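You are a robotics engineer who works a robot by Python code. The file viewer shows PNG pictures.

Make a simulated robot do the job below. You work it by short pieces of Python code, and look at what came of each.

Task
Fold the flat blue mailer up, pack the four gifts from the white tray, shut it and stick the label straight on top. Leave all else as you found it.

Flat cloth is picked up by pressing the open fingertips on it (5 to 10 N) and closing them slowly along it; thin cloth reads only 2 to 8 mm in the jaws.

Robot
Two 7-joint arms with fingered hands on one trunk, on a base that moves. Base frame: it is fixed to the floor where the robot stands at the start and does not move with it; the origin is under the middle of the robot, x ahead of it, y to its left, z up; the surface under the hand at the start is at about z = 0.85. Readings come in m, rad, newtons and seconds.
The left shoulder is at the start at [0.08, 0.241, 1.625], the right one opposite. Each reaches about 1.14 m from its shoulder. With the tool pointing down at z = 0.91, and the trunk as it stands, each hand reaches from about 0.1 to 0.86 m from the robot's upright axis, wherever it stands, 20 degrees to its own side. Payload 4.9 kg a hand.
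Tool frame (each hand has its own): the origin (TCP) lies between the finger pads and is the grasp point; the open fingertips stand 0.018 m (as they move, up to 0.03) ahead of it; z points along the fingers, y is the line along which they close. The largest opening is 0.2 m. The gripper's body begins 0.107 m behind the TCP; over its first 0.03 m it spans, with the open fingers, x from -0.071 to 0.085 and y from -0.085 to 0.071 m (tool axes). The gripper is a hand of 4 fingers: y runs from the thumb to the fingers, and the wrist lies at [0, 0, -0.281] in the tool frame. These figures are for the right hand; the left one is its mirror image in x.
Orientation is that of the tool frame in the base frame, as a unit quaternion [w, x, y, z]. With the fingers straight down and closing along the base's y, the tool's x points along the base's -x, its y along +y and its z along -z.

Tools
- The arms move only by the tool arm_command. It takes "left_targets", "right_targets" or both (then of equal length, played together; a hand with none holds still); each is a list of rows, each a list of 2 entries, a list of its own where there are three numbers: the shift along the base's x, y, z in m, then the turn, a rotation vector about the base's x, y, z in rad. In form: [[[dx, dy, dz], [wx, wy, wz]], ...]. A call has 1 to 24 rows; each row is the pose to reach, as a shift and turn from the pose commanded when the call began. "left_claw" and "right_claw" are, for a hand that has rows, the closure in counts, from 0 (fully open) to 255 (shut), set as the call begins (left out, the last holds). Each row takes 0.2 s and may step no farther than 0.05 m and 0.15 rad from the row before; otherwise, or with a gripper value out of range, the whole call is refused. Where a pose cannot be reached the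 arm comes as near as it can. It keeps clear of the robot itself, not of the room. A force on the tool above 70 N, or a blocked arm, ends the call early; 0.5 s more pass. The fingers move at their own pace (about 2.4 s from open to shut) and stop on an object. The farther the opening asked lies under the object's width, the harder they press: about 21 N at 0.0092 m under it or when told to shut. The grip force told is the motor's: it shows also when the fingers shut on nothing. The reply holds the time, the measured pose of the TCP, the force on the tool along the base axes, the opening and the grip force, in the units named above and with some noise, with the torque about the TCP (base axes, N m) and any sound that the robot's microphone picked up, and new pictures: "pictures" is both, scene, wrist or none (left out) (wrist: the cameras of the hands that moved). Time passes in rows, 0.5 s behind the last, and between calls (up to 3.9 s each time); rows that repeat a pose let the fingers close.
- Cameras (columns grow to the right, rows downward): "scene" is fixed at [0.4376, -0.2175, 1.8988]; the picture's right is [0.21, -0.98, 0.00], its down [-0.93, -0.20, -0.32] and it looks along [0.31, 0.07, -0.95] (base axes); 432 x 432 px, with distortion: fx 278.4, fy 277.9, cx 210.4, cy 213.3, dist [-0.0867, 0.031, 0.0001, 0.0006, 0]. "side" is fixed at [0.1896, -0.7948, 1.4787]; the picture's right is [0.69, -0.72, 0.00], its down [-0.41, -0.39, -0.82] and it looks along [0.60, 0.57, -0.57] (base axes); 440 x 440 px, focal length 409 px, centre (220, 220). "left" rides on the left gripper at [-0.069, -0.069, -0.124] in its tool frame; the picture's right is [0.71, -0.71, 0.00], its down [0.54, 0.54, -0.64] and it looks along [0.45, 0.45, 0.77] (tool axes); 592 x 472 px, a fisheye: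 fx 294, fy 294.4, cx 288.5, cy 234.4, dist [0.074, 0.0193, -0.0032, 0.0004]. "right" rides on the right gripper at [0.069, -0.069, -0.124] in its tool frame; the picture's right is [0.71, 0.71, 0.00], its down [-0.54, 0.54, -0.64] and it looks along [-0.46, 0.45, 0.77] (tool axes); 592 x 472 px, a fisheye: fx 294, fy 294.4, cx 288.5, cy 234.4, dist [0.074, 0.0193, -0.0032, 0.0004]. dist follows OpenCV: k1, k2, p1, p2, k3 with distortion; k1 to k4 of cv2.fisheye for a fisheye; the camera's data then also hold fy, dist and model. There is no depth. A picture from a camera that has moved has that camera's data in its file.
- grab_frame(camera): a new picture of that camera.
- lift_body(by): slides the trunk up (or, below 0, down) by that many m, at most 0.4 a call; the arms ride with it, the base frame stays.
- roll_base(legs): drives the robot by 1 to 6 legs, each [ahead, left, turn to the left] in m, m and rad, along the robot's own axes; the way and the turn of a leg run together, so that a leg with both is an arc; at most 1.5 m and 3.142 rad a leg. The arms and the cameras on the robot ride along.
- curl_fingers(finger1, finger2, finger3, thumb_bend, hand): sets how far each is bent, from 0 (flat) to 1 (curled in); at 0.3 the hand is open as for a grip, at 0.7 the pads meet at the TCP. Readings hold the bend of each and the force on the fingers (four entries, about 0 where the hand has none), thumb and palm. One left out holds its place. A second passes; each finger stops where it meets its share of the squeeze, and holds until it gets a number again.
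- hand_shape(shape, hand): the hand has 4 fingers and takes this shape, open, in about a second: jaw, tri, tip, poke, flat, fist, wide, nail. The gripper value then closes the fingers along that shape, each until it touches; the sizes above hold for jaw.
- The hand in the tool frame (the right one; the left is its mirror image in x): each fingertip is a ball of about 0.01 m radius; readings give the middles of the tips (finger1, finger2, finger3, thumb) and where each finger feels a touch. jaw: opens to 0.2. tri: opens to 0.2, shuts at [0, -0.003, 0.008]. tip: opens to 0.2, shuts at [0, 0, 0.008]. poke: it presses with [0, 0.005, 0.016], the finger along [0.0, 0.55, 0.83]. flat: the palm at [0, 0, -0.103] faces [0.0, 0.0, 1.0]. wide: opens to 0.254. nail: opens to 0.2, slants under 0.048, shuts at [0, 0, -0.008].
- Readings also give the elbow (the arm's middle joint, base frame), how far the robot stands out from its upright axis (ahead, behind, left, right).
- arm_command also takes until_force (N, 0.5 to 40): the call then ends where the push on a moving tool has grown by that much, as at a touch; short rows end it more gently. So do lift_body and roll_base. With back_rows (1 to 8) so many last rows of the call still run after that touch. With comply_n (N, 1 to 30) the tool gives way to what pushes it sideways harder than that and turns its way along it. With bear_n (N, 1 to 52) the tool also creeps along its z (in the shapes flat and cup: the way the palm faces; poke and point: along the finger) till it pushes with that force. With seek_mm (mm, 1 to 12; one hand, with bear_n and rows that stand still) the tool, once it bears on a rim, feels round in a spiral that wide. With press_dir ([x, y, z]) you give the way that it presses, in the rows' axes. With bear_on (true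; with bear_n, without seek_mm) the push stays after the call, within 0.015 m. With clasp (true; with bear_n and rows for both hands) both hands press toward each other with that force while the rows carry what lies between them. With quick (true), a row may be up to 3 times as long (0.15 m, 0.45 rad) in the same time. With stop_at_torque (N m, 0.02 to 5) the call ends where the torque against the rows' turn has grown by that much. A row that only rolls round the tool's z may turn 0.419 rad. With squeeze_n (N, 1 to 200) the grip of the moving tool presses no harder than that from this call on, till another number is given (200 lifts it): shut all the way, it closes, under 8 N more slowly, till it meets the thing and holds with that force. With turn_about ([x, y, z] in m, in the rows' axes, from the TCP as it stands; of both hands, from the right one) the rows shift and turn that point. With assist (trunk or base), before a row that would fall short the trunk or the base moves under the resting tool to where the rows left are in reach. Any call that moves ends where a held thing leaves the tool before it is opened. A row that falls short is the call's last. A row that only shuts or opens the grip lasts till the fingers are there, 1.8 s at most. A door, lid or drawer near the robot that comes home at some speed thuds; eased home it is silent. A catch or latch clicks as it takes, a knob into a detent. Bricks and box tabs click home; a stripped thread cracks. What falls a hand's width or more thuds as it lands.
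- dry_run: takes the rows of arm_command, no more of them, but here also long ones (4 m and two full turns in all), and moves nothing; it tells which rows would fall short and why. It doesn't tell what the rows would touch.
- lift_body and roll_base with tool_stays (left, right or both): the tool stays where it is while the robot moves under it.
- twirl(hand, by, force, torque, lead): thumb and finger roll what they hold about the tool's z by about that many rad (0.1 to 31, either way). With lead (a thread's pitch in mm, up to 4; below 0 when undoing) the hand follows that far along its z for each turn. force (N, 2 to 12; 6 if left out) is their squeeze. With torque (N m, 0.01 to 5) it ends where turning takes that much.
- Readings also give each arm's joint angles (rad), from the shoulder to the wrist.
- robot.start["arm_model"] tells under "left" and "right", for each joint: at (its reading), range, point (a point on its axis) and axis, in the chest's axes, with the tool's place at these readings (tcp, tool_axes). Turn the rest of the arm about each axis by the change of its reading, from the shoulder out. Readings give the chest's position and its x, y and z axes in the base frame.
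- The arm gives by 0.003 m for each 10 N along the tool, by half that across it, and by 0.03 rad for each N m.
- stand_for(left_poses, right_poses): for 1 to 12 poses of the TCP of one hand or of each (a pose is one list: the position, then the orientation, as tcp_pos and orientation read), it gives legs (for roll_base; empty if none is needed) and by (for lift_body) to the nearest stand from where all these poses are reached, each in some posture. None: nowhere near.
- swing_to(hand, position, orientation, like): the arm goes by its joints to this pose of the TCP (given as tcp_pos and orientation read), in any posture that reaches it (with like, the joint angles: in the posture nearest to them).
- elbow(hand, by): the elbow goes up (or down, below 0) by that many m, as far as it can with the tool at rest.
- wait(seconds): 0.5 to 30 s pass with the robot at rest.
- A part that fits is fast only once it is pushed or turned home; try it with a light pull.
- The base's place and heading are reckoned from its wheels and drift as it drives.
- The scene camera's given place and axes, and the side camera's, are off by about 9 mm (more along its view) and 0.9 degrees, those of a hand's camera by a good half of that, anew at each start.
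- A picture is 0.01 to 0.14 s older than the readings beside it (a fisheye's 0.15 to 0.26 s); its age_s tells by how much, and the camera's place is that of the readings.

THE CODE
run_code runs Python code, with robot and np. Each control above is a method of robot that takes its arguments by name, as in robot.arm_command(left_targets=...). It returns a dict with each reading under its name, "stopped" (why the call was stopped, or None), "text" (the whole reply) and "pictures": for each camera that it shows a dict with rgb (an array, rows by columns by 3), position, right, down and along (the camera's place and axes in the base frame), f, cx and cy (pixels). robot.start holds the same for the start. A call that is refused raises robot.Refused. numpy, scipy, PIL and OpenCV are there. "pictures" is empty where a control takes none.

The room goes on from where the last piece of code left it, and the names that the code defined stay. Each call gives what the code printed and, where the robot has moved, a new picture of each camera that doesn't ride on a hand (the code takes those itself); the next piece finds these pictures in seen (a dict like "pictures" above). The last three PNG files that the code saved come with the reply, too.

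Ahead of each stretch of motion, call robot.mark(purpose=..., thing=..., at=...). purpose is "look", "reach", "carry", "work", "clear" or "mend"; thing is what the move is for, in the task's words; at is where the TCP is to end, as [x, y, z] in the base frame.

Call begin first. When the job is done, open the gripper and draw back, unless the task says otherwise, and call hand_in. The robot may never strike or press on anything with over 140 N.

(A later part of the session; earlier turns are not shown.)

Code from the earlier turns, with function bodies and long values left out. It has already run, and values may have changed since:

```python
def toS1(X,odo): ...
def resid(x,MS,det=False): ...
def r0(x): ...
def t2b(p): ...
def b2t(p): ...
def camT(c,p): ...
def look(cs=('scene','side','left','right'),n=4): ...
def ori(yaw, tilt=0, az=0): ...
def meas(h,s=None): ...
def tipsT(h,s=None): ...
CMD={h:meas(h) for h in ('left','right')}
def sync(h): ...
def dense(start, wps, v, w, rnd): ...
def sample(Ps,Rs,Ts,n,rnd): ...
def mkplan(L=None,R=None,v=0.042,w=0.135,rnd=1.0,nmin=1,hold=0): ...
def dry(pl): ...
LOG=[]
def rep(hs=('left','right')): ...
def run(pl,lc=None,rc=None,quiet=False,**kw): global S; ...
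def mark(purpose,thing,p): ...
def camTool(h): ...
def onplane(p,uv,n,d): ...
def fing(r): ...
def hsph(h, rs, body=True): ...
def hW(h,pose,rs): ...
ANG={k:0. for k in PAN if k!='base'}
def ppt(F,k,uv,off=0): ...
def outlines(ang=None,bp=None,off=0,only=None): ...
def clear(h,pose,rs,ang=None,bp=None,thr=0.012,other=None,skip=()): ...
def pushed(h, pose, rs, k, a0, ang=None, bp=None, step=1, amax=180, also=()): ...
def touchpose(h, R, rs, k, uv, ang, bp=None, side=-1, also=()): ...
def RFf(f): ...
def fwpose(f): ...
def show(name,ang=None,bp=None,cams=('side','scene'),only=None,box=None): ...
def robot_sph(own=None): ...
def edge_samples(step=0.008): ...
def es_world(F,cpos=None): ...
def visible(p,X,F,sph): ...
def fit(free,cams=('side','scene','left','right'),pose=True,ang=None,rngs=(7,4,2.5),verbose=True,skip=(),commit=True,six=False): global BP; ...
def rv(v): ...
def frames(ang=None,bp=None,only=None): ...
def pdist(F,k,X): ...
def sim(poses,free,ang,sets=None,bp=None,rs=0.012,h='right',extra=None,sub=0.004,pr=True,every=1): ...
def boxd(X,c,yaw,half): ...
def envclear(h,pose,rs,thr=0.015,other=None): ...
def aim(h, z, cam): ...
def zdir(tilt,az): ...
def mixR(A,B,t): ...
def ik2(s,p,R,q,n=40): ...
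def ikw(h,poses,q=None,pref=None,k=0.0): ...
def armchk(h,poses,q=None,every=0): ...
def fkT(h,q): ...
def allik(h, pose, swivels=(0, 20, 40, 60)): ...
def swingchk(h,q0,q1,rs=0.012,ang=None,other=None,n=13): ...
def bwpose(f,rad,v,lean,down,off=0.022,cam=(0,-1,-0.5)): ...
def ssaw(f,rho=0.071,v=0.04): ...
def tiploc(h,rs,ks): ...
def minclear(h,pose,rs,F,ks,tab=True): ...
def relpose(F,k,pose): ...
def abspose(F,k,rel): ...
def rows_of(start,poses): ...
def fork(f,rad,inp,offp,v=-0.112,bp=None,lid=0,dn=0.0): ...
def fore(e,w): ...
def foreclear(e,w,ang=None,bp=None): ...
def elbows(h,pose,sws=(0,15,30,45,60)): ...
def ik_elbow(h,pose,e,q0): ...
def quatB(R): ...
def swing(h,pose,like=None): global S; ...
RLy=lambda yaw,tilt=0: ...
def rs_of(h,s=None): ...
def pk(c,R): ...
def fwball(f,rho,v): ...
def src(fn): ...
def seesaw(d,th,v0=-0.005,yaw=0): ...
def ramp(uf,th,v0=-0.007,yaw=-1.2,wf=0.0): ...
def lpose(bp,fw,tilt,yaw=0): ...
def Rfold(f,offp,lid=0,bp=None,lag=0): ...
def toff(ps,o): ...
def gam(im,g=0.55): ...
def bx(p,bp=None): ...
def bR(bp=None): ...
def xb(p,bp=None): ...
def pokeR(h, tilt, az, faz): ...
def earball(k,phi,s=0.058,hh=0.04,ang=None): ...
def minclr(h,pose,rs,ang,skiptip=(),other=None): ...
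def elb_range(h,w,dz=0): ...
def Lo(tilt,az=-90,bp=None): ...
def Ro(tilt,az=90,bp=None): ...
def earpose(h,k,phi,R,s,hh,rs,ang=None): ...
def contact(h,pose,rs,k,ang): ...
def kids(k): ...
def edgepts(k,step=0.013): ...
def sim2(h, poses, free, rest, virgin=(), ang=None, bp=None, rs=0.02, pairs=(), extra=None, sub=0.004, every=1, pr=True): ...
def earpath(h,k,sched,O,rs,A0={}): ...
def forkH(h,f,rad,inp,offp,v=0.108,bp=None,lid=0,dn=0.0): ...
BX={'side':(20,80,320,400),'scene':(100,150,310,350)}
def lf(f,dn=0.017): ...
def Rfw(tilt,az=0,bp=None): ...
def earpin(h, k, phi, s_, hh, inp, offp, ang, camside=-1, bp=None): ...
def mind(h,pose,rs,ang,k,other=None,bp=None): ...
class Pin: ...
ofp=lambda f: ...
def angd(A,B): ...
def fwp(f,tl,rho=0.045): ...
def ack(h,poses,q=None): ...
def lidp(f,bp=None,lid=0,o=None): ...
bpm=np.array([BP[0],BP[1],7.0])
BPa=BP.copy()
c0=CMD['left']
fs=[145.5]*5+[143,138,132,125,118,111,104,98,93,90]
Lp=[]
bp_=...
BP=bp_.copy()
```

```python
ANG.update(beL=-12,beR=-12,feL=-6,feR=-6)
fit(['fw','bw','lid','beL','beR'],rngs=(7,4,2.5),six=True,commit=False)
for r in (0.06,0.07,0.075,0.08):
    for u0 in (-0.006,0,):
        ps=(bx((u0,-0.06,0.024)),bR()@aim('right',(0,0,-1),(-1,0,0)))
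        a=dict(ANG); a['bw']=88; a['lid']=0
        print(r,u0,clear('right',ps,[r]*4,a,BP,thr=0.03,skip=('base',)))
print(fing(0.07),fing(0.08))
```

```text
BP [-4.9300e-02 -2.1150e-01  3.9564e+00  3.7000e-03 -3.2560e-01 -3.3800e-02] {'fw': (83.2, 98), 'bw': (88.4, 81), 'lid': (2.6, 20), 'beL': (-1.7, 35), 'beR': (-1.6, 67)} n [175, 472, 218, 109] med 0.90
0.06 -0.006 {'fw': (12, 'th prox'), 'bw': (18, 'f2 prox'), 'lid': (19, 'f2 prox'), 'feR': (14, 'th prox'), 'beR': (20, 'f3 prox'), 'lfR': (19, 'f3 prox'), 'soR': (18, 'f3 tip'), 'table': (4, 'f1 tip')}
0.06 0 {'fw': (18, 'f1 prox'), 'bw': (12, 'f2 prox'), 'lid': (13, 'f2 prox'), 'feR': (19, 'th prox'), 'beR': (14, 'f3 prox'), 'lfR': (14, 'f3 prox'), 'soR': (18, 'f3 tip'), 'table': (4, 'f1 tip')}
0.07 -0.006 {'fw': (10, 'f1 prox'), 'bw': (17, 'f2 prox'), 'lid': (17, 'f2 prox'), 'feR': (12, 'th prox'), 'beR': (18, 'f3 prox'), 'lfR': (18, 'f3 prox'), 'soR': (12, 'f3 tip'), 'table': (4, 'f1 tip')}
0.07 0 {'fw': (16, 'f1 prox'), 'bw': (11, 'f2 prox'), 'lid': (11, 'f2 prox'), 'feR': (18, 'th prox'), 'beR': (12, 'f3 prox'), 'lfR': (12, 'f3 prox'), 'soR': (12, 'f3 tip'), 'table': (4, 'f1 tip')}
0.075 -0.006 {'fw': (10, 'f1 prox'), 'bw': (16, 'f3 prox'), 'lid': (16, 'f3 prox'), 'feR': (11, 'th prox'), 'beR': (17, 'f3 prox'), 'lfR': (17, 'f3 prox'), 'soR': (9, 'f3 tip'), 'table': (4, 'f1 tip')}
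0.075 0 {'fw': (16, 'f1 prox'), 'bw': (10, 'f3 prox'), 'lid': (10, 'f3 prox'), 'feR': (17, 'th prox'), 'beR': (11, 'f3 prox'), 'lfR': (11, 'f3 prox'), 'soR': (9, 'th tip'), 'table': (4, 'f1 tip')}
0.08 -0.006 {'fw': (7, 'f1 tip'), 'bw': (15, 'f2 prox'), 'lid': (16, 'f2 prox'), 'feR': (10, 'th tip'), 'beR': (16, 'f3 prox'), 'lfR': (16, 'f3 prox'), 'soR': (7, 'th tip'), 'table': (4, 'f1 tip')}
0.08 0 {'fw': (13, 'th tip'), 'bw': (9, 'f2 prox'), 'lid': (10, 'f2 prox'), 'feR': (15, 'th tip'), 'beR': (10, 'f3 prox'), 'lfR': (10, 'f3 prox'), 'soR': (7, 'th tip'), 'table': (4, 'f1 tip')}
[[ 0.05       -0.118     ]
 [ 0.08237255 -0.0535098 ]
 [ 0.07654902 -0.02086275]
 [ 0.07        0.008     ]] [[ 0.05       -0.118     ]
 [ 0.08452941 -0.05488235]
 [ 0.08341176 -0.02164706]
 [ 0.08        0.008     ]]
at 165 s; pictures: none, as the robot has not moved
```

```python
ANG.update(beL=-2,beR=-2,feL=-4,feR=-4,lid=1,bw=88,fw=84)
RV=bR()@aim('right',(0,0,-1),(-1,0,0))
r8=[0.08]*4
hold=(bx((-0.002,-0.065,0.024)),RV)
OR=hW('right',hold,r8)
rp=[0.011]*4
A=dict(ANG); A['fw']=87; A['bw']=80; A['lid']=0
for k in ('feL','beL'):
  print(k)
  for phi,opts in ((0,((20,0),(45,0),(60,0))),(45,((20,0),(45,0),(60,0))),(90,((15,0),(30,10),(45,0))),(120,((15,5),(15,15),(30,10))),(143,((0,15),(15,15),(15,26),(30,26)))):
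    for inp,offp in opts:
        a=dict(A); a[k]=phi
        if k=='beL': a['feL']=80; a['bw']=86
        ps=earpin('left',k,phi,0.055,0.052,inp,offp,a,-1,BP)
        print(' ',phi,inp,offp,xb(ps[0]).round(3),(bR().T@ps[1][:,2]).round(2),clear('left',ps,rp,a,BP,thr=0.012,other=OR))
```

```text
feL
  0 20 0 [-0.085  0.185  0.061] [ 0.05 -0.34 -0.94] {'feL': (-6, 'f3 tip')}
  0 45 0 [-0.085  0.188  0.059] [ 0.04 -0.71 -0.71] {'feL': (-6, 'f3 tip')}
  0 60 0 [-0.085  0.189  0.057] [ 0.03 -0.87 -0.5 ] {'feL': (-6, 'f1 tip')}
  45 20 0 [-0.044  0.168  0.063] [-0.19 -0.24 -0.95] {'feL': (-6, 'f2 tip')}
  45 45 0 [-0.042  0.17   0.061] [-0.46 -0.5  -0.73] {'feL': (-6, 'f2 tip')}
  45 60 0 [-0.041  0.171  0.06 ] [-0.59 -0.61 -0.53] {'feL': (-6, 'f3 tip')}
  90 15 0 [-0.028  0.127  0.064] [-0.21 -0.   -0.98] {'feL': (-6, 'th tip')}
  90 30 10 [-0.026  0.129  0.063] [-0.45 -0.17 -0.88] {'feL': (-6, 'f2 tip'), 'lfL': (8, 'palm')}
  90 45 0 [-0.024  0.127  0.062] [-0.67 -0.   -0.74] {'lid': (-33, 'wrist'), 'tk': (-23, 'wrist'), 'feL': (-6, 'f2 tip'), 'lfL': (-38, 'wrist')}
  120 15 5 [-0.035  0.099  0.064] [-0.22  0.05 -0.97] {'feL': (-6, 'th tip'), 'other': (26, 'palm', 'palm')}
  120 15 15 [-0.035  0.101  0.064] [-0.3  -0.1  -0.95] {'feL': (-6, 'f2 tip')}
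  120 30 10 [-0.033  0.099  0.063] [-0.47  0.1  -0.88] {'tk': (-16, 'wrist'), 'feL': (-6, 'f3 tip'), 'other': (22, 'palm', 'palm')}
  143 0 15 [-0.05   0.085  0.063] [-0.16 -0.16 -0.98] {'fw': (-5, 'f2 tip'), 'feL': (-6, 'f1 tip'), 'other': (27, 'f3 prox', 'f1 prox')}
  143 15 15 [-0.049  0.083  0.063] [-0.31  0.04 -0.95] {'fw': (2, 'f2 tip'), 'feL': (-6, 'f1 tip'), 'other': (11, 'palm', 'palm')}
  143 15 26 [-0.048  0.084  0.062] [-0.44 -0.08 -0.89] {'fw': (6, 'f2 tip'), 'tk': (6, 'wrist'), 'feL': (-7, 'f3 tip'), 'lfL': (9, 'cam'), 'other': (22, 'f3 prox', 'palm')}
  143 30 26 [-0.047  0.083  0.062] [-0.58  0.1  -0.81] {'fw': (11, 'f2 tip'), 'lid': (-6, 'wrist'), 'tk': (-37, 'wrist'), 'feL': (-7, 'f2 tip'), 'lfL': (-4, 'cam'), 'other': (5, 'palm', 'palm')}
beL
  0 20 0 [0.086 0.185 0.061] [-0.07 -0.34 -0.94] {'beL': (-6, 'f2 tip'), 'lfL': (-29, 'palm')}
  0 45 0 [0.086 0.188 0.059] [-0.05 -0.71 -0.71] {'beL': (-6, 'f3 tip')}
  0 60 0 [0.086 0.189 0.057] [-0.03 -0.87 -0.5 ] {'beL': (-6, 'f1 tip')}
  45 20 0 [0.045 0.168 0.064] [ 0.18 -0.24 -0.95] {'beL': (-6, 'f3 tip'), 'lfL': (-10, 'th prox')}
  45 45 0 [0.043 0.17  0.062] [ 0.45 -0.5  -0.74] {'beL': (-6, 'f3 tip')}
  45 60 0 [0.042 0.171 0.06 ] [ 0.58 -0.61 -0.54] {'beL': (-6, 'f3 tip')}
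  90 15 0 [0.029 0.127 0.065] [ 0.19 -0.   -0.98] {'feL': (5, 'f1 tip'), 'beL': (-6, 'f3 tip')}
  90 30 10 [0.027 0.129 0.064] [ 0.43 -0.17 -0.89] {'feL': (3, 'f1 tip'), 'beL': (-6, 'f1 tip')}
  90 45 0 [0.025 0.127 0.063] [ 0.66 -0.   -0.75] {'feL': (-4, 'f1 tip'), 'beL': (-6, 'f3 tip')}
  120 15 5 [0.036 0.099 0.065] [ 0.2   0.05 -0.98] {'lid': (-4, 'f3 prox'), 'beL': (-6, 'f1 tip'), 'other': (26, 'palm', 'palm')}
  120 15 15 [0.036 0.101 0.064] [ 0.28 -0.1  -0.95] {'lid': (2, 'f3 prox'), 'feL': (7, 'f1 prox'), 'beL': (-6, 'f1 tip')}
  120 30 10 [0.034 0.099 0.064] [ 0.45  0.1  -0.89] {'feL': (9, 'f1 prox'), 'beL': (-6, 'th tip'), 'other': (22, 'palm', 'palm')}
  143 0 15 [0.051 0.085 0.064] [ 0.14 -0.16 -0.98] {'bw': (-5, 'f3 tip'), 'lid': (-15, 'f3 prox'), 'beL': (-6, 'f2 tip'), 'lfL': (-6, 'palm'), 'other': (28, 'f2 prox', 'f2 prox')}
  143 15 15 [0.05  0.083 0.063] [ 0.29  0.04 -0.96] {'bw': (2, 'f3 tip'), 'lid': (-13, 'f3 prox'), 'beL': (-6, 'f3 tip'), 'other': (13, 'palm', 'palm')}
  143 15 26 [0.049 0.084 0.063] [ 0.43 -0.08 -0.9 ] {'bw': (6, 'f3 tip'), 'lid': (-3, 'f3 prox'), 'beL': (-7, 'f3 tip'), 'other': (23, 'f2 prox', 'palm')}
  143 30 26 [0.048 0.083 0.062] [ 0.56  0.1  -0.82] {'bw': (11, 'f3 tip'), 'lid': (9, 'f3 prox'), 'beL': (-7, 'th tip'), 'other': (2, 'palm', 'palm')}
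at 165 s; pictures: none, as the robot has not moved
```

```python
print(xb(CMD['right'][0]))
Rw=[(bx((-0.02,-0.25,0.112)),RV),(bx((-0.003,-0.15,0.085)),RV),(bx((-0.002,-0.075,0.055)),RV,0.03),(bx((-0.002,-0.07,0.029)),RV,0.015)]
pl=mkplan(R=Rw)
a=dict(ANG)
for i,ps in enumerate(pl['right']):
    r=min(0.08,0.02+0.042*0.2*(i+1))
    print(i,xb(ps[0]).round(3),round(r,3),clear('right',ps,[r]*4,a,BP,thr=0.016))
ack('right',pl['right'])
```

```text
[-0.04209473 -0.30736402  0.11      ]
0 [-0.029 -0.271  0.11 ] 0.028 {}
1 [-0.018 -0.234  0.106] 0.037 {}
2 [-0.011 -0.196  0.097] 0.045 {}
3 [-0.006 -0.161  0.087] 0.054 {}
4 [-0.003 -0.13   0.077] 0.062 {'lid': (16, 'f2 prox')}
5 [-0.002 -0.104  0.067] 0.07 {'lid': (14, 'f2 prox'), 'lfR': (14, 'f3 prox')}
6 [-0.002 -0.084  0.055] 0.079 {'fw': (15, 'f1 tip'), 'bw': (15, 'f2 tip'), 'lid': (12, 'f2 prox'), 'feR': (16, 'th tip'), 'beR': (15, 'f3 tip'), 'lfR': (12, 'f3 prox')}
7 [-0.002 -0.073  0.043] 0.08 {'fw': (13, 'f1 tip'), 'bw': (14, 'f2 tip'), 'lid': (12, 'f2 prox'), 'feR': (13, 'th tip'), 'beR': (14, 'f3 tip'), 'lfR': (12, 'f3 prox')}
8 [-0.002 -0.07   0.029] 0.08 {'base': (6, 'f1 tip'), 'fw': (12, 'th tip'), 'bw': (11, 'f2 prox'), 'lid': (11, 'f2 prox'), 'feR': (12, 'th tip'), 'beR': (12, 'f3 prox'), 'lfR': (12, 'f3 prox'), 'soR': (6, 'th tip'), 'table': (9, 'f1 tip')}
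right forearm-trunk 0.569 ik err 0.0001 last q [ 1.    1.4  -2.18  2.05  1.1  -1.13  0.37] elbow [-0.2  -0.61  0.5 ] max|v| 0.70 min elbow w 0.50 | q4max 2.1 q6 -1.14 -1.03
at 165 s; pictures: none, as the robot has not moved
```

```python
Rw=[(bx((-0.02,-0.25,0.112)),RV),(bx((-0.003,-0.15,0.085)),RV),(bx((-0.002,-0.072,0.055)),RV,0.03),(bx((-0.002,-0.067,0.028)),RV,0.015)]
pl=mkplan(R=Rw)
mark('reach','blue mailer: hold its base',pl['right'][-1][0])
run(pl,rc=77)
mark('work','blue mailer: hold its base',bx((-0.002,-0.067,0.022)))
S=robot.arm_command(right_targets=[[[0,0,0],[0,0,0]]]*3,bear_n=30,bear_on=True,press_dir=[0,0,-1]); LOG.append(S)
rep()
V=look()
fit(['fw','bw','lid'],rngs=(7,4,2.5))
show('b.png',ANG,BP,['scene','side'],box=BX)
print([xb(t).round(4) for t in tipsT('right')])
```

```text
R p [-0.0457 -0.2782  0.0279] z [-0. -0. -1.] F [-0.9 -0.3 -0.2] w 0.1375 g 0.0 ff [0.1, 0.0, 0.1, 0.0, 0.1, 0.0] q [1.0, 1.4, -2.19, 2.07, 1.08, -1.14, 0.4]
t 166.9 stopped: None ["right joints allow a turn about the tool's z of: [3.491, -3.665]"]
L p [ 0.0247 -0.0946  0.1189] z [ 0.12 -0.97 -0.23] F [-0.1 -0.9 -2.7] w 0.0081 g 20.4 ff [28.9, 13.2, 20.6, 0.1, 30.9, 0.0] q [1.13, 0.63, -1.83, 1.71, 1.88, -0.75, -0.7]
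R p [-0.0453 -0.2768  0.0219] z [ 0.    0.01 -1.  ] F [-0.3 -0.5 23.8] w 0.1373 g 0.0 ff [10.5, 4.0, 9.1, 0.0, 1.0, 0.0] q [1.0, 1.39, -2.19, 2.06, 1.07, -1.13, 0.39]
t 168.0 stopped: None ["right joints allow a turn about the tool's z of: [3.665, -3.665]"]
BP [-0.0477 -0.2117  4.6534] {'fw': (82.7, 123), 'bw': (88.6, 50), 'lid': (2.6, 26)} n [358, 357, 142, 77] med 0.83
[array([-0.0583, -0.0095,  0.0151]), array([ 0.0522, -0.0108,  0.0143]), array([ 0.0521, -0.1216,  0.0143]), array([-0.0596, -0.1208,  0.0133])]
at 168 s; pictures: scene, side, b.png
```

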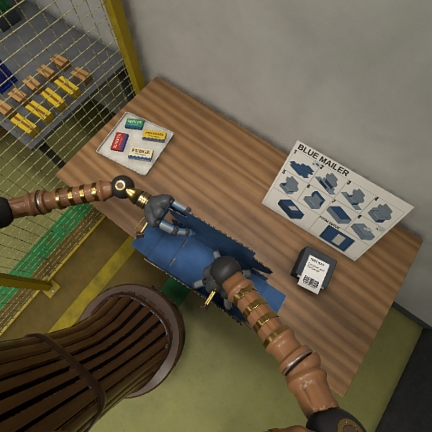

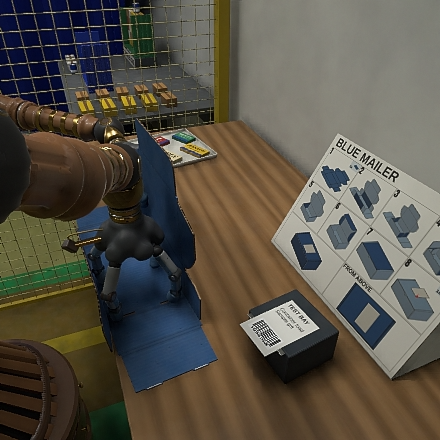

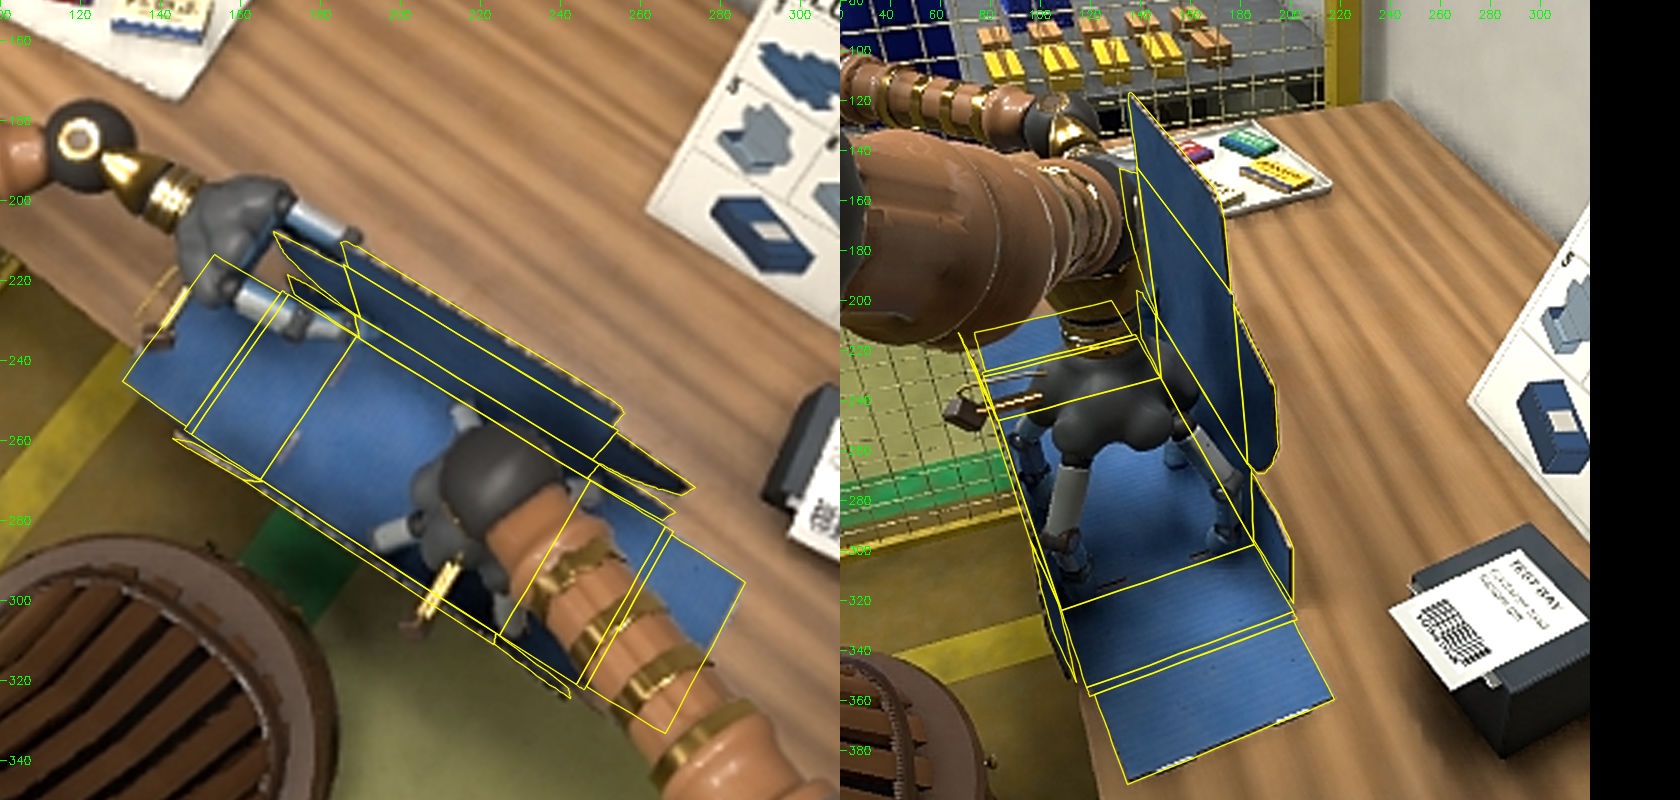

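```python
OR=hW('right',meas('right'),rs_of('right'))
c0=CMD['left']; print(xb(c0[0]))
A=dict(ANG); A['fw']=86; A['feL']=-2
def fe(phi,inp=12,offp=0,fw=87,s=0.055,hh=0.052):
    a=dict(ANG); a['fw']=fw; a['feL']=phi
    return earpin('left','feL',phi,s,hh,inp,offp,a,-1,BP)
g0=fe(-2,fw=85)
print(xb(g0[0]),angd(g0[1],c0[1]))
zc=c0[1][:,2]
Lw=[(c0[0]-zc*0.004,c0[1],0.003),(c0[0]-zc*0.05,mixR(c0[1],g0[1],0.05),0.028),(bx((0.06,0.225,0.135)),mixR(c0[1],g0[1],0.25)),(bx((-0.04,0.215,0.135)),mixR(c0[1],g0[1],0.75)),(toff(g0,(0,0,-0.045))[0] if isinstance(toff(g0,(0,0,-0.045)),tuple) else toff(g0,(0,0,-0.045)),g0[1])]
pl=mkplan(L=Lw)
a=dict(ANG); a['bw']=84; a['lid']=0
for i,ps in enumerate(pl['left']):
    r=min(0.032,0.011+0.042*0.2*(i+1))
    print(i,xb(ps[0]).round(3),round(r,3),clear('left',ps,[r]*4,a,BP,thr=0.012,other=OR))
q=ack('left',pl['left'])
sch=[(0,12,0),(20,12,0),(45,12,0),(70,12,2),(90,12,5),(105,11,9),(120,10,13),(132,10,17),(140,10,19)]
P=[g0]+[fe(*s_) for s_ in sch]
for s_,ps in zip(sch,P[1:]):
    a=dict(ANG); a['fw']=87; a['feL']=s_[0]; a['bw']=82; a['lid']=0
    print(s_,xb(ps[0]).round(3),clear('left',ps,[0.011]*4,a,BP,thr=0.025,other=OR,skip=('feL',)))
old=CMD['left']; CMD['left']=pl['left'][-1]
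pp=mkplan(L=P); CMD['left']=old
ack('left',pl['left']+pp['left'])
```

```text
[0.08287495 0.11339422 0.11823204]
[-0.08904303  0.1839288   0.06092528] 64.26553157916256
0 [0.083 0.12  0.12 ] 0.019 {'bw': (12, 'f3 tip'), 'lid': (-13, 'f2 tip'), 'lfL': (-10, 'f2 tip')}
1 [0.082 0.136 0.124] 0.028 {'lid': (-9, 'f2 tip'), 'lfL': (-10, 'f2 tip')}
2 [0.077 0.165 0.129] 0.032 {'lfL': (-13, 'f2 tip')}
3 [0.068 0.198 0.133] 0.032 {'lfL': (-8, 'f2 tip')}
4 [0.05  0.219 0.135] 0.032 {}
5 [0.028 0.222 0.135] 0.032 {}
6 [0.004 0.219 0.135] 0.032 {}
7 [-0.02   0.217  0.134] 0.032 {}
8 [-0.041  0.212  0.121] 0.032 {}
9 [-0.058  0.204  0.091] 0.032 {'feL': (7, 'f1 tip')}
10 [-0.074  0.194  0.054] 0.032 {'feL': (-9, 'f1 tip')}
11 [-0.089  0.184  0.016] 0.032 {'feL': (7, 'f2 tip'), 'soL': (-10, 'f3 tip'), 'ssL': (-7, 'f3 tip'), 'siL': (0, 'f3 tip'), 'table': (0, 'f3 tip')}
left forearm-trunk 0.377 ik err 0.0002 last q [ 0.78  0.93 -2.1   2.17  0.66 -1.37  0.89] elbow [-0.22  0.43  0.32] max|v| 0.56 min elbow w 0.24 | q4max 2.31 q6 -1.37 -0.69
(0, 12, 0) [-0.085  0.184  0.061] {}
(20, 12, 0) [-0.066  0.181  0.062] {}
(45, 12, 0) [-0.045  0.167  0.063] {}
(70, 12, 2) [-0.032  0.147  0.064] {}
(90, 12, 5) [-0.028  0.128  0.064] {}
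(105, 11, 9) [-0.03   0.114  0.064] {'fw': (19, 'f2 mid')}
(120, 10, 13) [-0.035  0.101  0.064] {'fw': (12, 'f2 tip')}
(132, 10, 17) [-0.042  0.091  0.063] {'fw': (7, 'f2 tip'), 'other': (32, 'f3 prox', 'palm')}
(140, 10, 19) [-0.047  0.086  0.063] {'fw': (3, 'f2 tip'), 'lfL': (20, 'cam'), 'other': (26, 'f3 prox', 'palm')}
left forearm-trunk 0.377 ik err 0.0002 last q [ 0.27  1.27 -1.92  1.73  1.54 -1.21 -1.68] elbow [-0.07  0.29  0.46] max|v| 0.56 min elbow w 0.24 | q4max 2.31 q6 -1.41 -0.69
at 168 s; pictures: none, as the robot has not moved
```

```python
def back(ps,d): return (ps[0]-ps[1][:,2]*d,ps[1])
Lw=[(c0[0]-zc*0.003,c0[1],0.003),(c0[0]-zc*0.05+bR()@np.array([0.004,0,0]),mixR(c0[1],g0[1],0.03),0.028),(bx((0.085,0.22,0.14)),mixR(c0[1],g0[1],0.15)),(bx((-0.02,0.225,0.14)),mixR(c0[1],g0[1],0.7)),back(g0,0.052),back(g0,0.046)+(0.01,)]
pl=mkplan(L=Lw)
a=dict(ANG); a['bw']=84; a['lid']=0
for i,ps in enumerate(pl['left']):
    r=min(0.032,0.011+0.042*0.2*(i+1))
    print(i,xb(ps[0]).round(3),round(r,3),clear('left',ps,[r]*4,a,BP,thr=0.012,other=OR))
q=ack('left',pl['left'])
mark('reach','blue mailer: front left ear',g0[0])
run(pl,lc=199,squeeze_n=10)
rep(('right',))
V=look()
ANG.update(bw=80,lid=0)
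fit(['fw','bw','lid','feL'],rngs=(10,7,4,2.5))
show('a.png',ANG,BP,['left','right'])
show('b.png',ANG,BP,['scene','side'],box=BX)
```

```text
0 [0.083 0.123 0.121] 0.019 {'lid': (-13, 'f2 tip'), 'lfL': (-10, 'f2 tip')}
1 [0.084 0.143 0.125] 0.028 {'lid': (-2, 'f2 tip'), 'lfL': (-9, 'f2 tip')}
2 [0.085 0.175 0.132] 0.032 {'lfL': (-6, 'f2 tip')}
3 [0.08  0.205 0.137] 0.032 {'lfL': (-11, 'f2 tip')}
4 [0.066 0.22  0.14 ] 0.032 {'lfL': (2, 'f2 tip')}
5 [0.044 0.222 0.14 ] 0.032 {}
6 [0.021 0.223 0.14 ] 0.032 {}
7 [-0.001  0.224  0.14 ] 0.032 {}
8 [-0.026  0.22   0.136] 0.032 {}
9 [-0.054  0.211  0.127] 0.032 {}
10 [-0.079  0.201  0.116] 0.032 {}
11 [-0.093  0.193  0.106] 0.032 {}
left forearm-trunk 0.373 ik err 0.0001 last q [ 0.74  1.05 -1.99  2.34  0.8  -1.47  0.98] elbow [-0.18  0.44  0.36] max|v| 0.56 min elbow w 0.24 | q4max 2.35 q6 -1.47 -0.69
L p [-0.1559 -0.0245  0.1059] z [ 0.11 -0.2  -0.97] F [-0.3  0.1  1.1] w 0.0433 g 0.1 ff [0.1, 0.1, 0.1, 0.0, 0.0, 0.0] q [0.75, 1.03, -2.0, 2.35, 0.77, -1.48, 0.99]
t 171.0 stopped: None ["left joints allow a turn about the tool's z of: [4.887, -2.793]"]
R p [-0.0453 -0.2781  0.0227] z [-0.  0. -1.] F [-2.2 -1.2 26.9] w 0.1402 g 0.0 ff [13.7, 0.0, 14.1, 0.0, 0.0, 0.1] q [1.0, 1.39, -2.19, 2.05, 1.08, -1.13, 0.38]
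t 171.0 stopped: None ["left joints allow a turn about the tool's z of: [4.887, -2.793]"]
BP [-0.0479 -0.2113  4.7465] {'fw': (83.3, 169), 'bw': (65.9, 36), 'lid': (16.0, 45), 'feL': (-2.3, 55)} n [359, 338, 147, 92] med 0.86
at 171 s; pictures: scene, side, a.png, b.png
```

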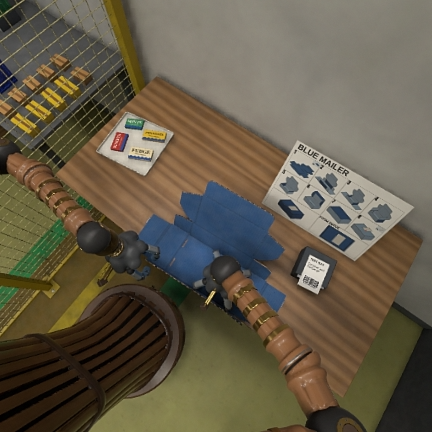

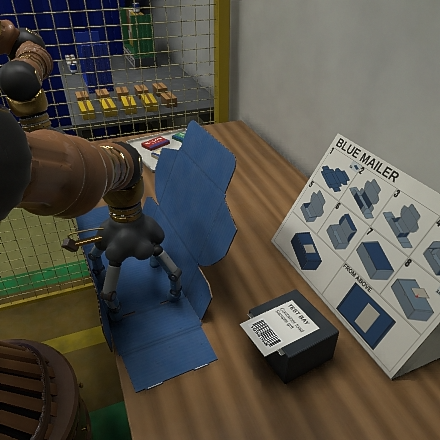

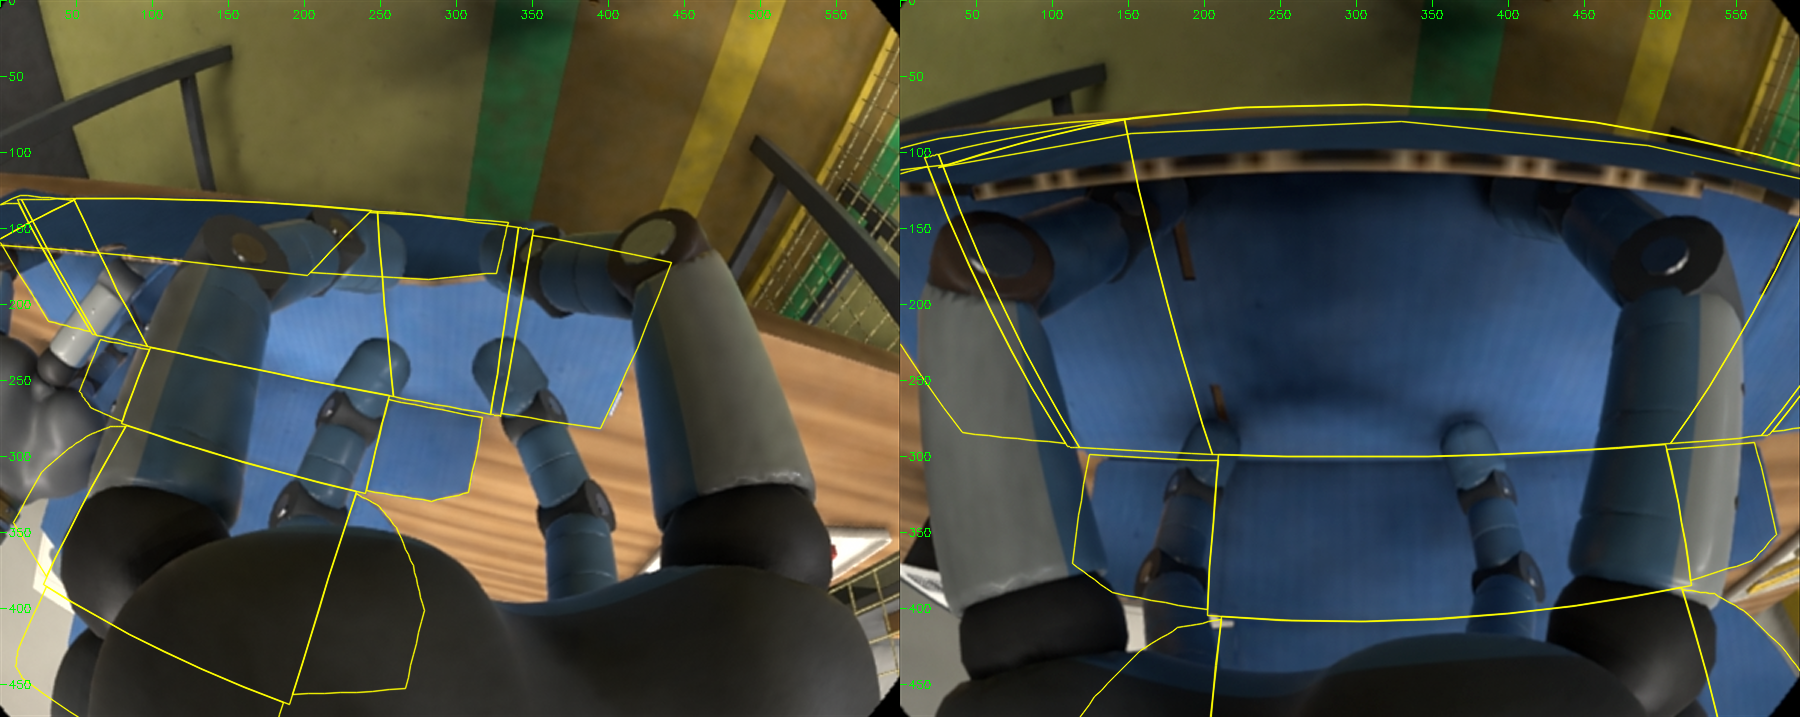

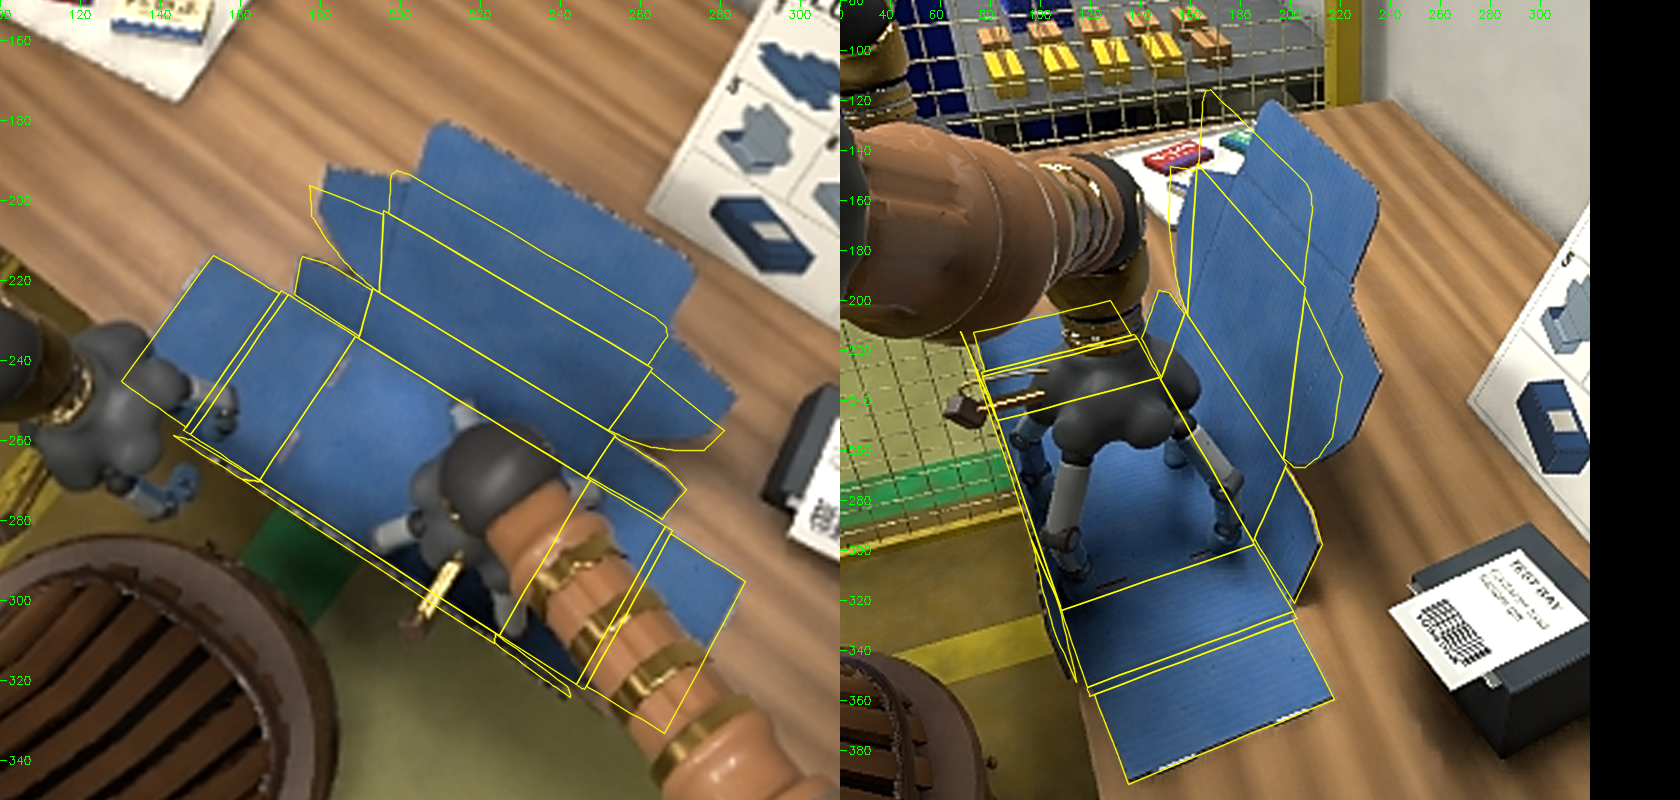

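```python
ANG.update(bw=65,lid=0)
fit(['fw','bw','lid','feL'],rngs=(10,7,4,2.5))
V=look()
fit(['fw','bw','lid','feL'],rngs=(4,2.5))
g0=fe(-2,fw=84.5)
print(xb(g0[0]), xb(CMD['left'][0]), xb(meas('left')[0]))
sch=[(10,12,0),(25,12,0),(45,12,0),(70,12,2),(90,12,5),(105,11,10),(120,10,16),(132,10,22),(141,10,26)]
for s_ in sch:
    ps=fe(*s_,fw=86)
    a=dict(ANG); a['fw']=86; a['feL']=s_[0]
    print(s_,xb(ps[0]).round(3),clear('left',ps,[0.011]*4,a,BP,thr=0.025,other=OR,skip=('feL',)))
```

```text
BP [-0.048  -0.211   4.8406] {'fw': (83.3, 169), 'bw': (67.1, 36), 'lid': (-0.5, 45), 'feL': (-2.1, 54)} n [444, 396, 140, 98] med 0.77
BP [-0.048  -0.211   4.8406] {'fw': (83.3, 168), 'bw': (67.1, 36), 'lid': (-0.5, 46), 'feL': (-2.1, 55)} n [444, 401, 142, 98] med 0.78
[-0.08956133  0.1839288   0.06086033] [-0.09241003  0.19308831  0.10571976] [-0.0917208   0.19488578  0.10590009]
(10, 12, 0) [-0.076  0.183  0.062] {}
(25, 12, 0) [-0.062  0.179  0.063] {}
(45, 12, 0) [-0.046  0.167  0.064] {}
(70, 12, 2) [-0.033  0.147  0.065] {}
(90, 12, 5) [-0.03   0.128  0.065] {}
(105, 11, 10) [-0.031  0.114  0.065] {'fw': (19, 'f2 mid')}
(120, 10, 16) [-0.036  0.101  0.064] {'fw': (13, 'f2 tip')}
(132, 10, 22) [-0.042  0.092  0.064] {'fw': (9, 'f2 tip'), 'other': (38, 'f3 prox', 'palm')}
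(141, 10, 26) [-0.048  0.086  0.063] {'fw': (6, 'f2 tip'), 'other': (32, 'f3 prox', 'palm')}
at 171 s; pictures: none, as the robot has not moved
```

```python
off=meas('left')[0]-CMD['left'][0]; off[2]=0; print(off)
g0=(g0[0]-off*0.5,g0[1])
Lp=[back(g0,0.026),back(g0,0.009),g0,g0,g0,g0,g0]
mark('reach','blue mailer: front left ear',g0[0])
run({'left':Lp},lc=255,squeeze_n=10)
rep(('right',))
V=look()
fit(['fw','bw','feL'],rngs=(7,4,2.5))
print([xb(t).round(4) for t in tipsT('left')])
show('a.png',ANG,BP,['left','scene'],box=BX)
```

```text
[0.00053509 0.00184922 0.        ]
L p [-0.1509 -0.0344  0.0584] z [ 0.12 -0.2  -0.97] F [-0.2  2.4 -1.1] w 0.0069 g 9.9 ff [9.0, 6.6, 7.9, 0.0, 9.9, 0.1] q [0.74, 0.99, -2.07, 2.26, 0.69, -1.42, 0.97]
t 173.4 stopped: None ["left joints allow a turn about the tool's z of: [4.887, -2.793]"]
R p [-0.0451 -0.2778  0.0222] z [ 0. -0. -1.] F [-3.2 -0.8 27.9] w 0.139 g 0.0 ff [13.2, 4.3, 11.1, 0.0, 0.0, 0.0] q [1.0, 1.38, -2.19, 2.05, 1.07, -1.13, 0.39]
t 173.4 stopped: None ["left joints allow a turn about the tool's z of: [4.887, -2.793]"]
BP [-0.0475 -0.2111  4.8188] {'fw': (83.4, 164), 'bw': (67.3, 39), 'feL': (-0.3, 40)} n [434, 376, 131, 97] med 0.81
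[array([-0.0952,  0.1754,  0.0516]), array([-0.0777,  0.1761,  0.0546]), array([-0.0784,  0.1918,  0.0508]), array([-0.0946,  0.1902,  0.0486])]
at 173 s; pictures: scene, side, a.png
```

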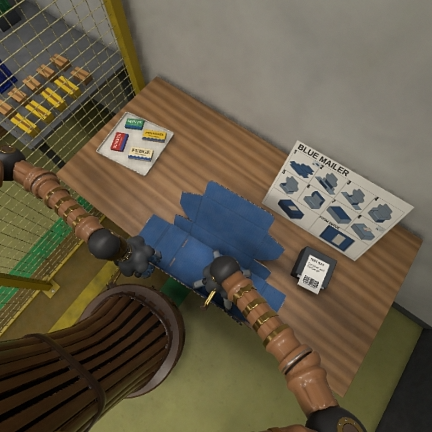

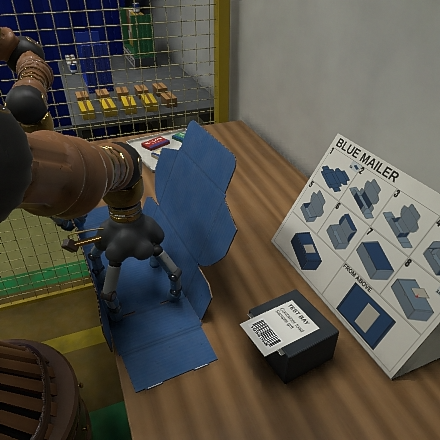

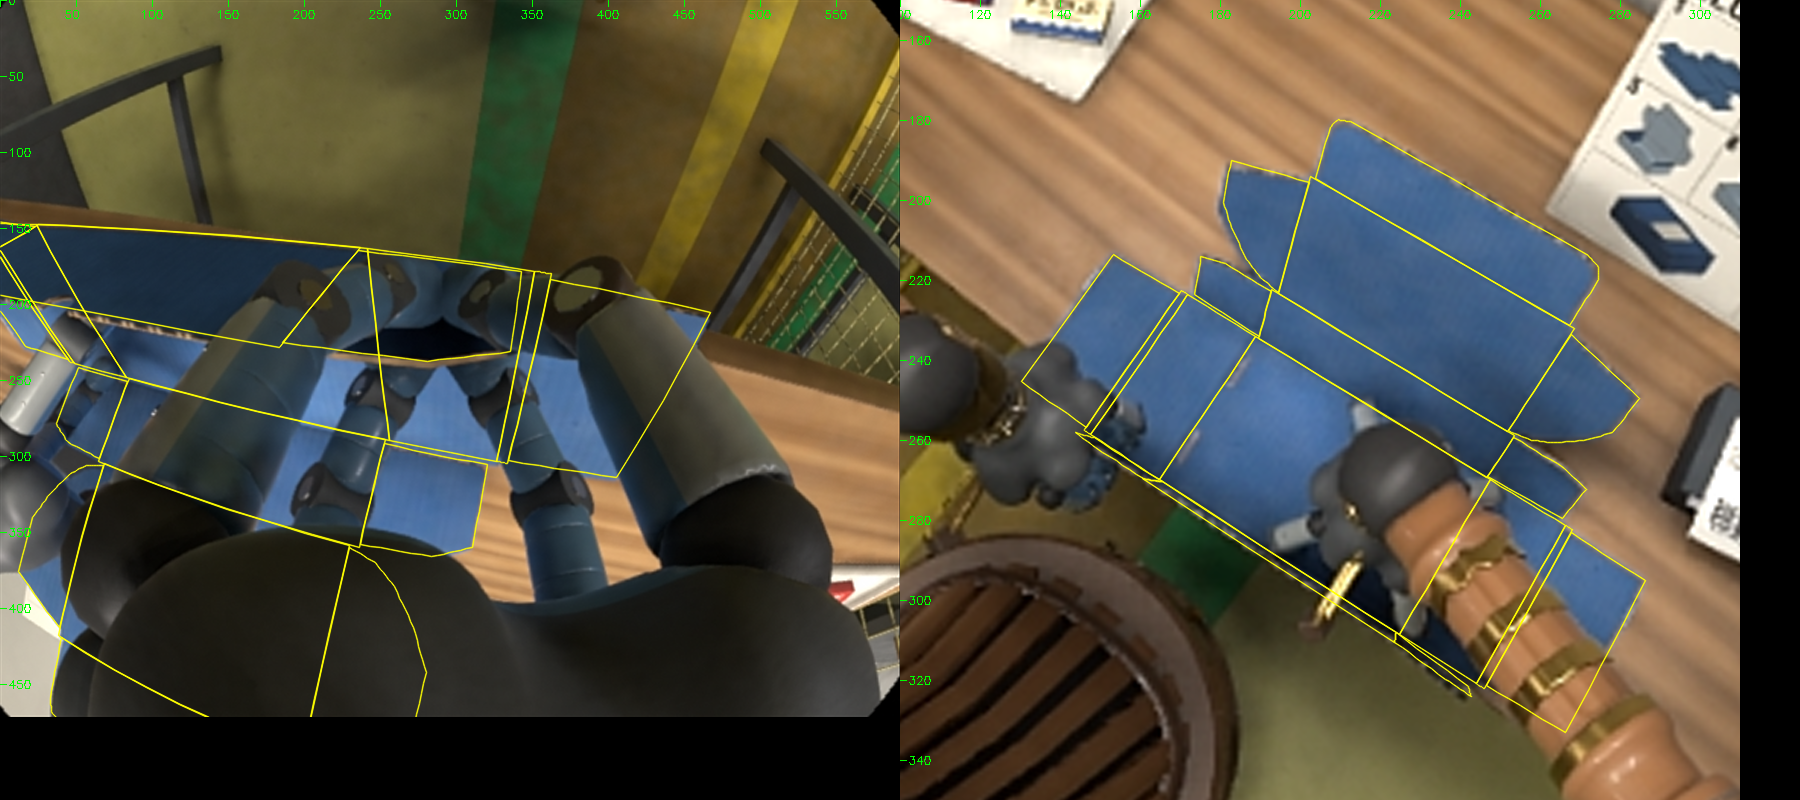

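```python
def interp(sch,phi):
    s=np.array(sch,float); return [float(np.interp(phi,s[:,0],s[:,j])) for j in range(1,s.shape[1])]
SFE=[(-2,12,0,84.5),(20,12,0,86),(45,12,0,86),(70,12,2,86),(90,12,5,86),(105,11,10,86),(120,10,16,86),(132,10,22,86),(143,10,26,86)]
e0=CMD['left'][0]-fe(-2,fw=84.5)[0]
def feP(phi):
    inp,offp,fw=interp(SFE,phi); ps=fe(phi,inp,offp,fw); return (ps[0]+e0,ps[1])
phis=[2,7,14,22,30,38,46,54,62,70]
Lp=[feP(p) for p in phis]
print([round(angd(a[1],b[1]),1) for a,b in zip([CMD['left']]+Lp,Lp)], e0)
mark('work','blue mailer: front left ear',Lp[-1][0])
run({'left':Lp})
rep(('right',))
V=look(); ANG.update(feL=70,fw=86)
fit(['fw','bw','feL'],rngs=(10,7,4,2.5))
show('a.png',ANG,BP,['left','scene'],box=BX)
```

```text
[np.float64(4.0), np.float64(5.0), np.float64(7.0), np.float64(8.0), np.float64(8.0), np.float64(8.0), np.float64(8.0), np.float64(7.9), np.float64(7.9), np.float64(7.9)] [-0.0008604  -0.00084723  0.        ]
L p [-0.0965 -0.0711  0.0672] z [-0.11 -0.11 -0.99] F [-3.1  1.8 -4.3] w 0.0069 g 10.2 ff [13.9, 5.4, 10.0, 0.0, 10.7, 0.1] q [0.43, 1.29, -1.98, 1.96, 1.25, -1.2, -0.33]
t 175.8 stopped: None ["left joints allow a turn about the tool's z of: [2.793, -3.84]"]
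R p [-0.0449 -0.278   0.0227] z [ 0.  0. -1.] F [-0.7 -1.6 30.4] w 0.1408 g 0.0 ff [14.4, 2.6, 12.4, 0.0, 0.1, 0.0] q [1.0, 1.39, -2.19, 2.05, 1.07, -1.13, 0.39]
t 175.8 stopped: None ["left joints allow a turn about the tool's z of: [2.793, -3.84]"]
BP [-0.0468 -0.2111  4.4365] {'fw': (83.0, 126), 'bw': (67.1, 33), 'feL': (74.8, 34)} n [429, 328, 88, 94] med 0.70
at 176 s; pictures: scene, side, a.png
```

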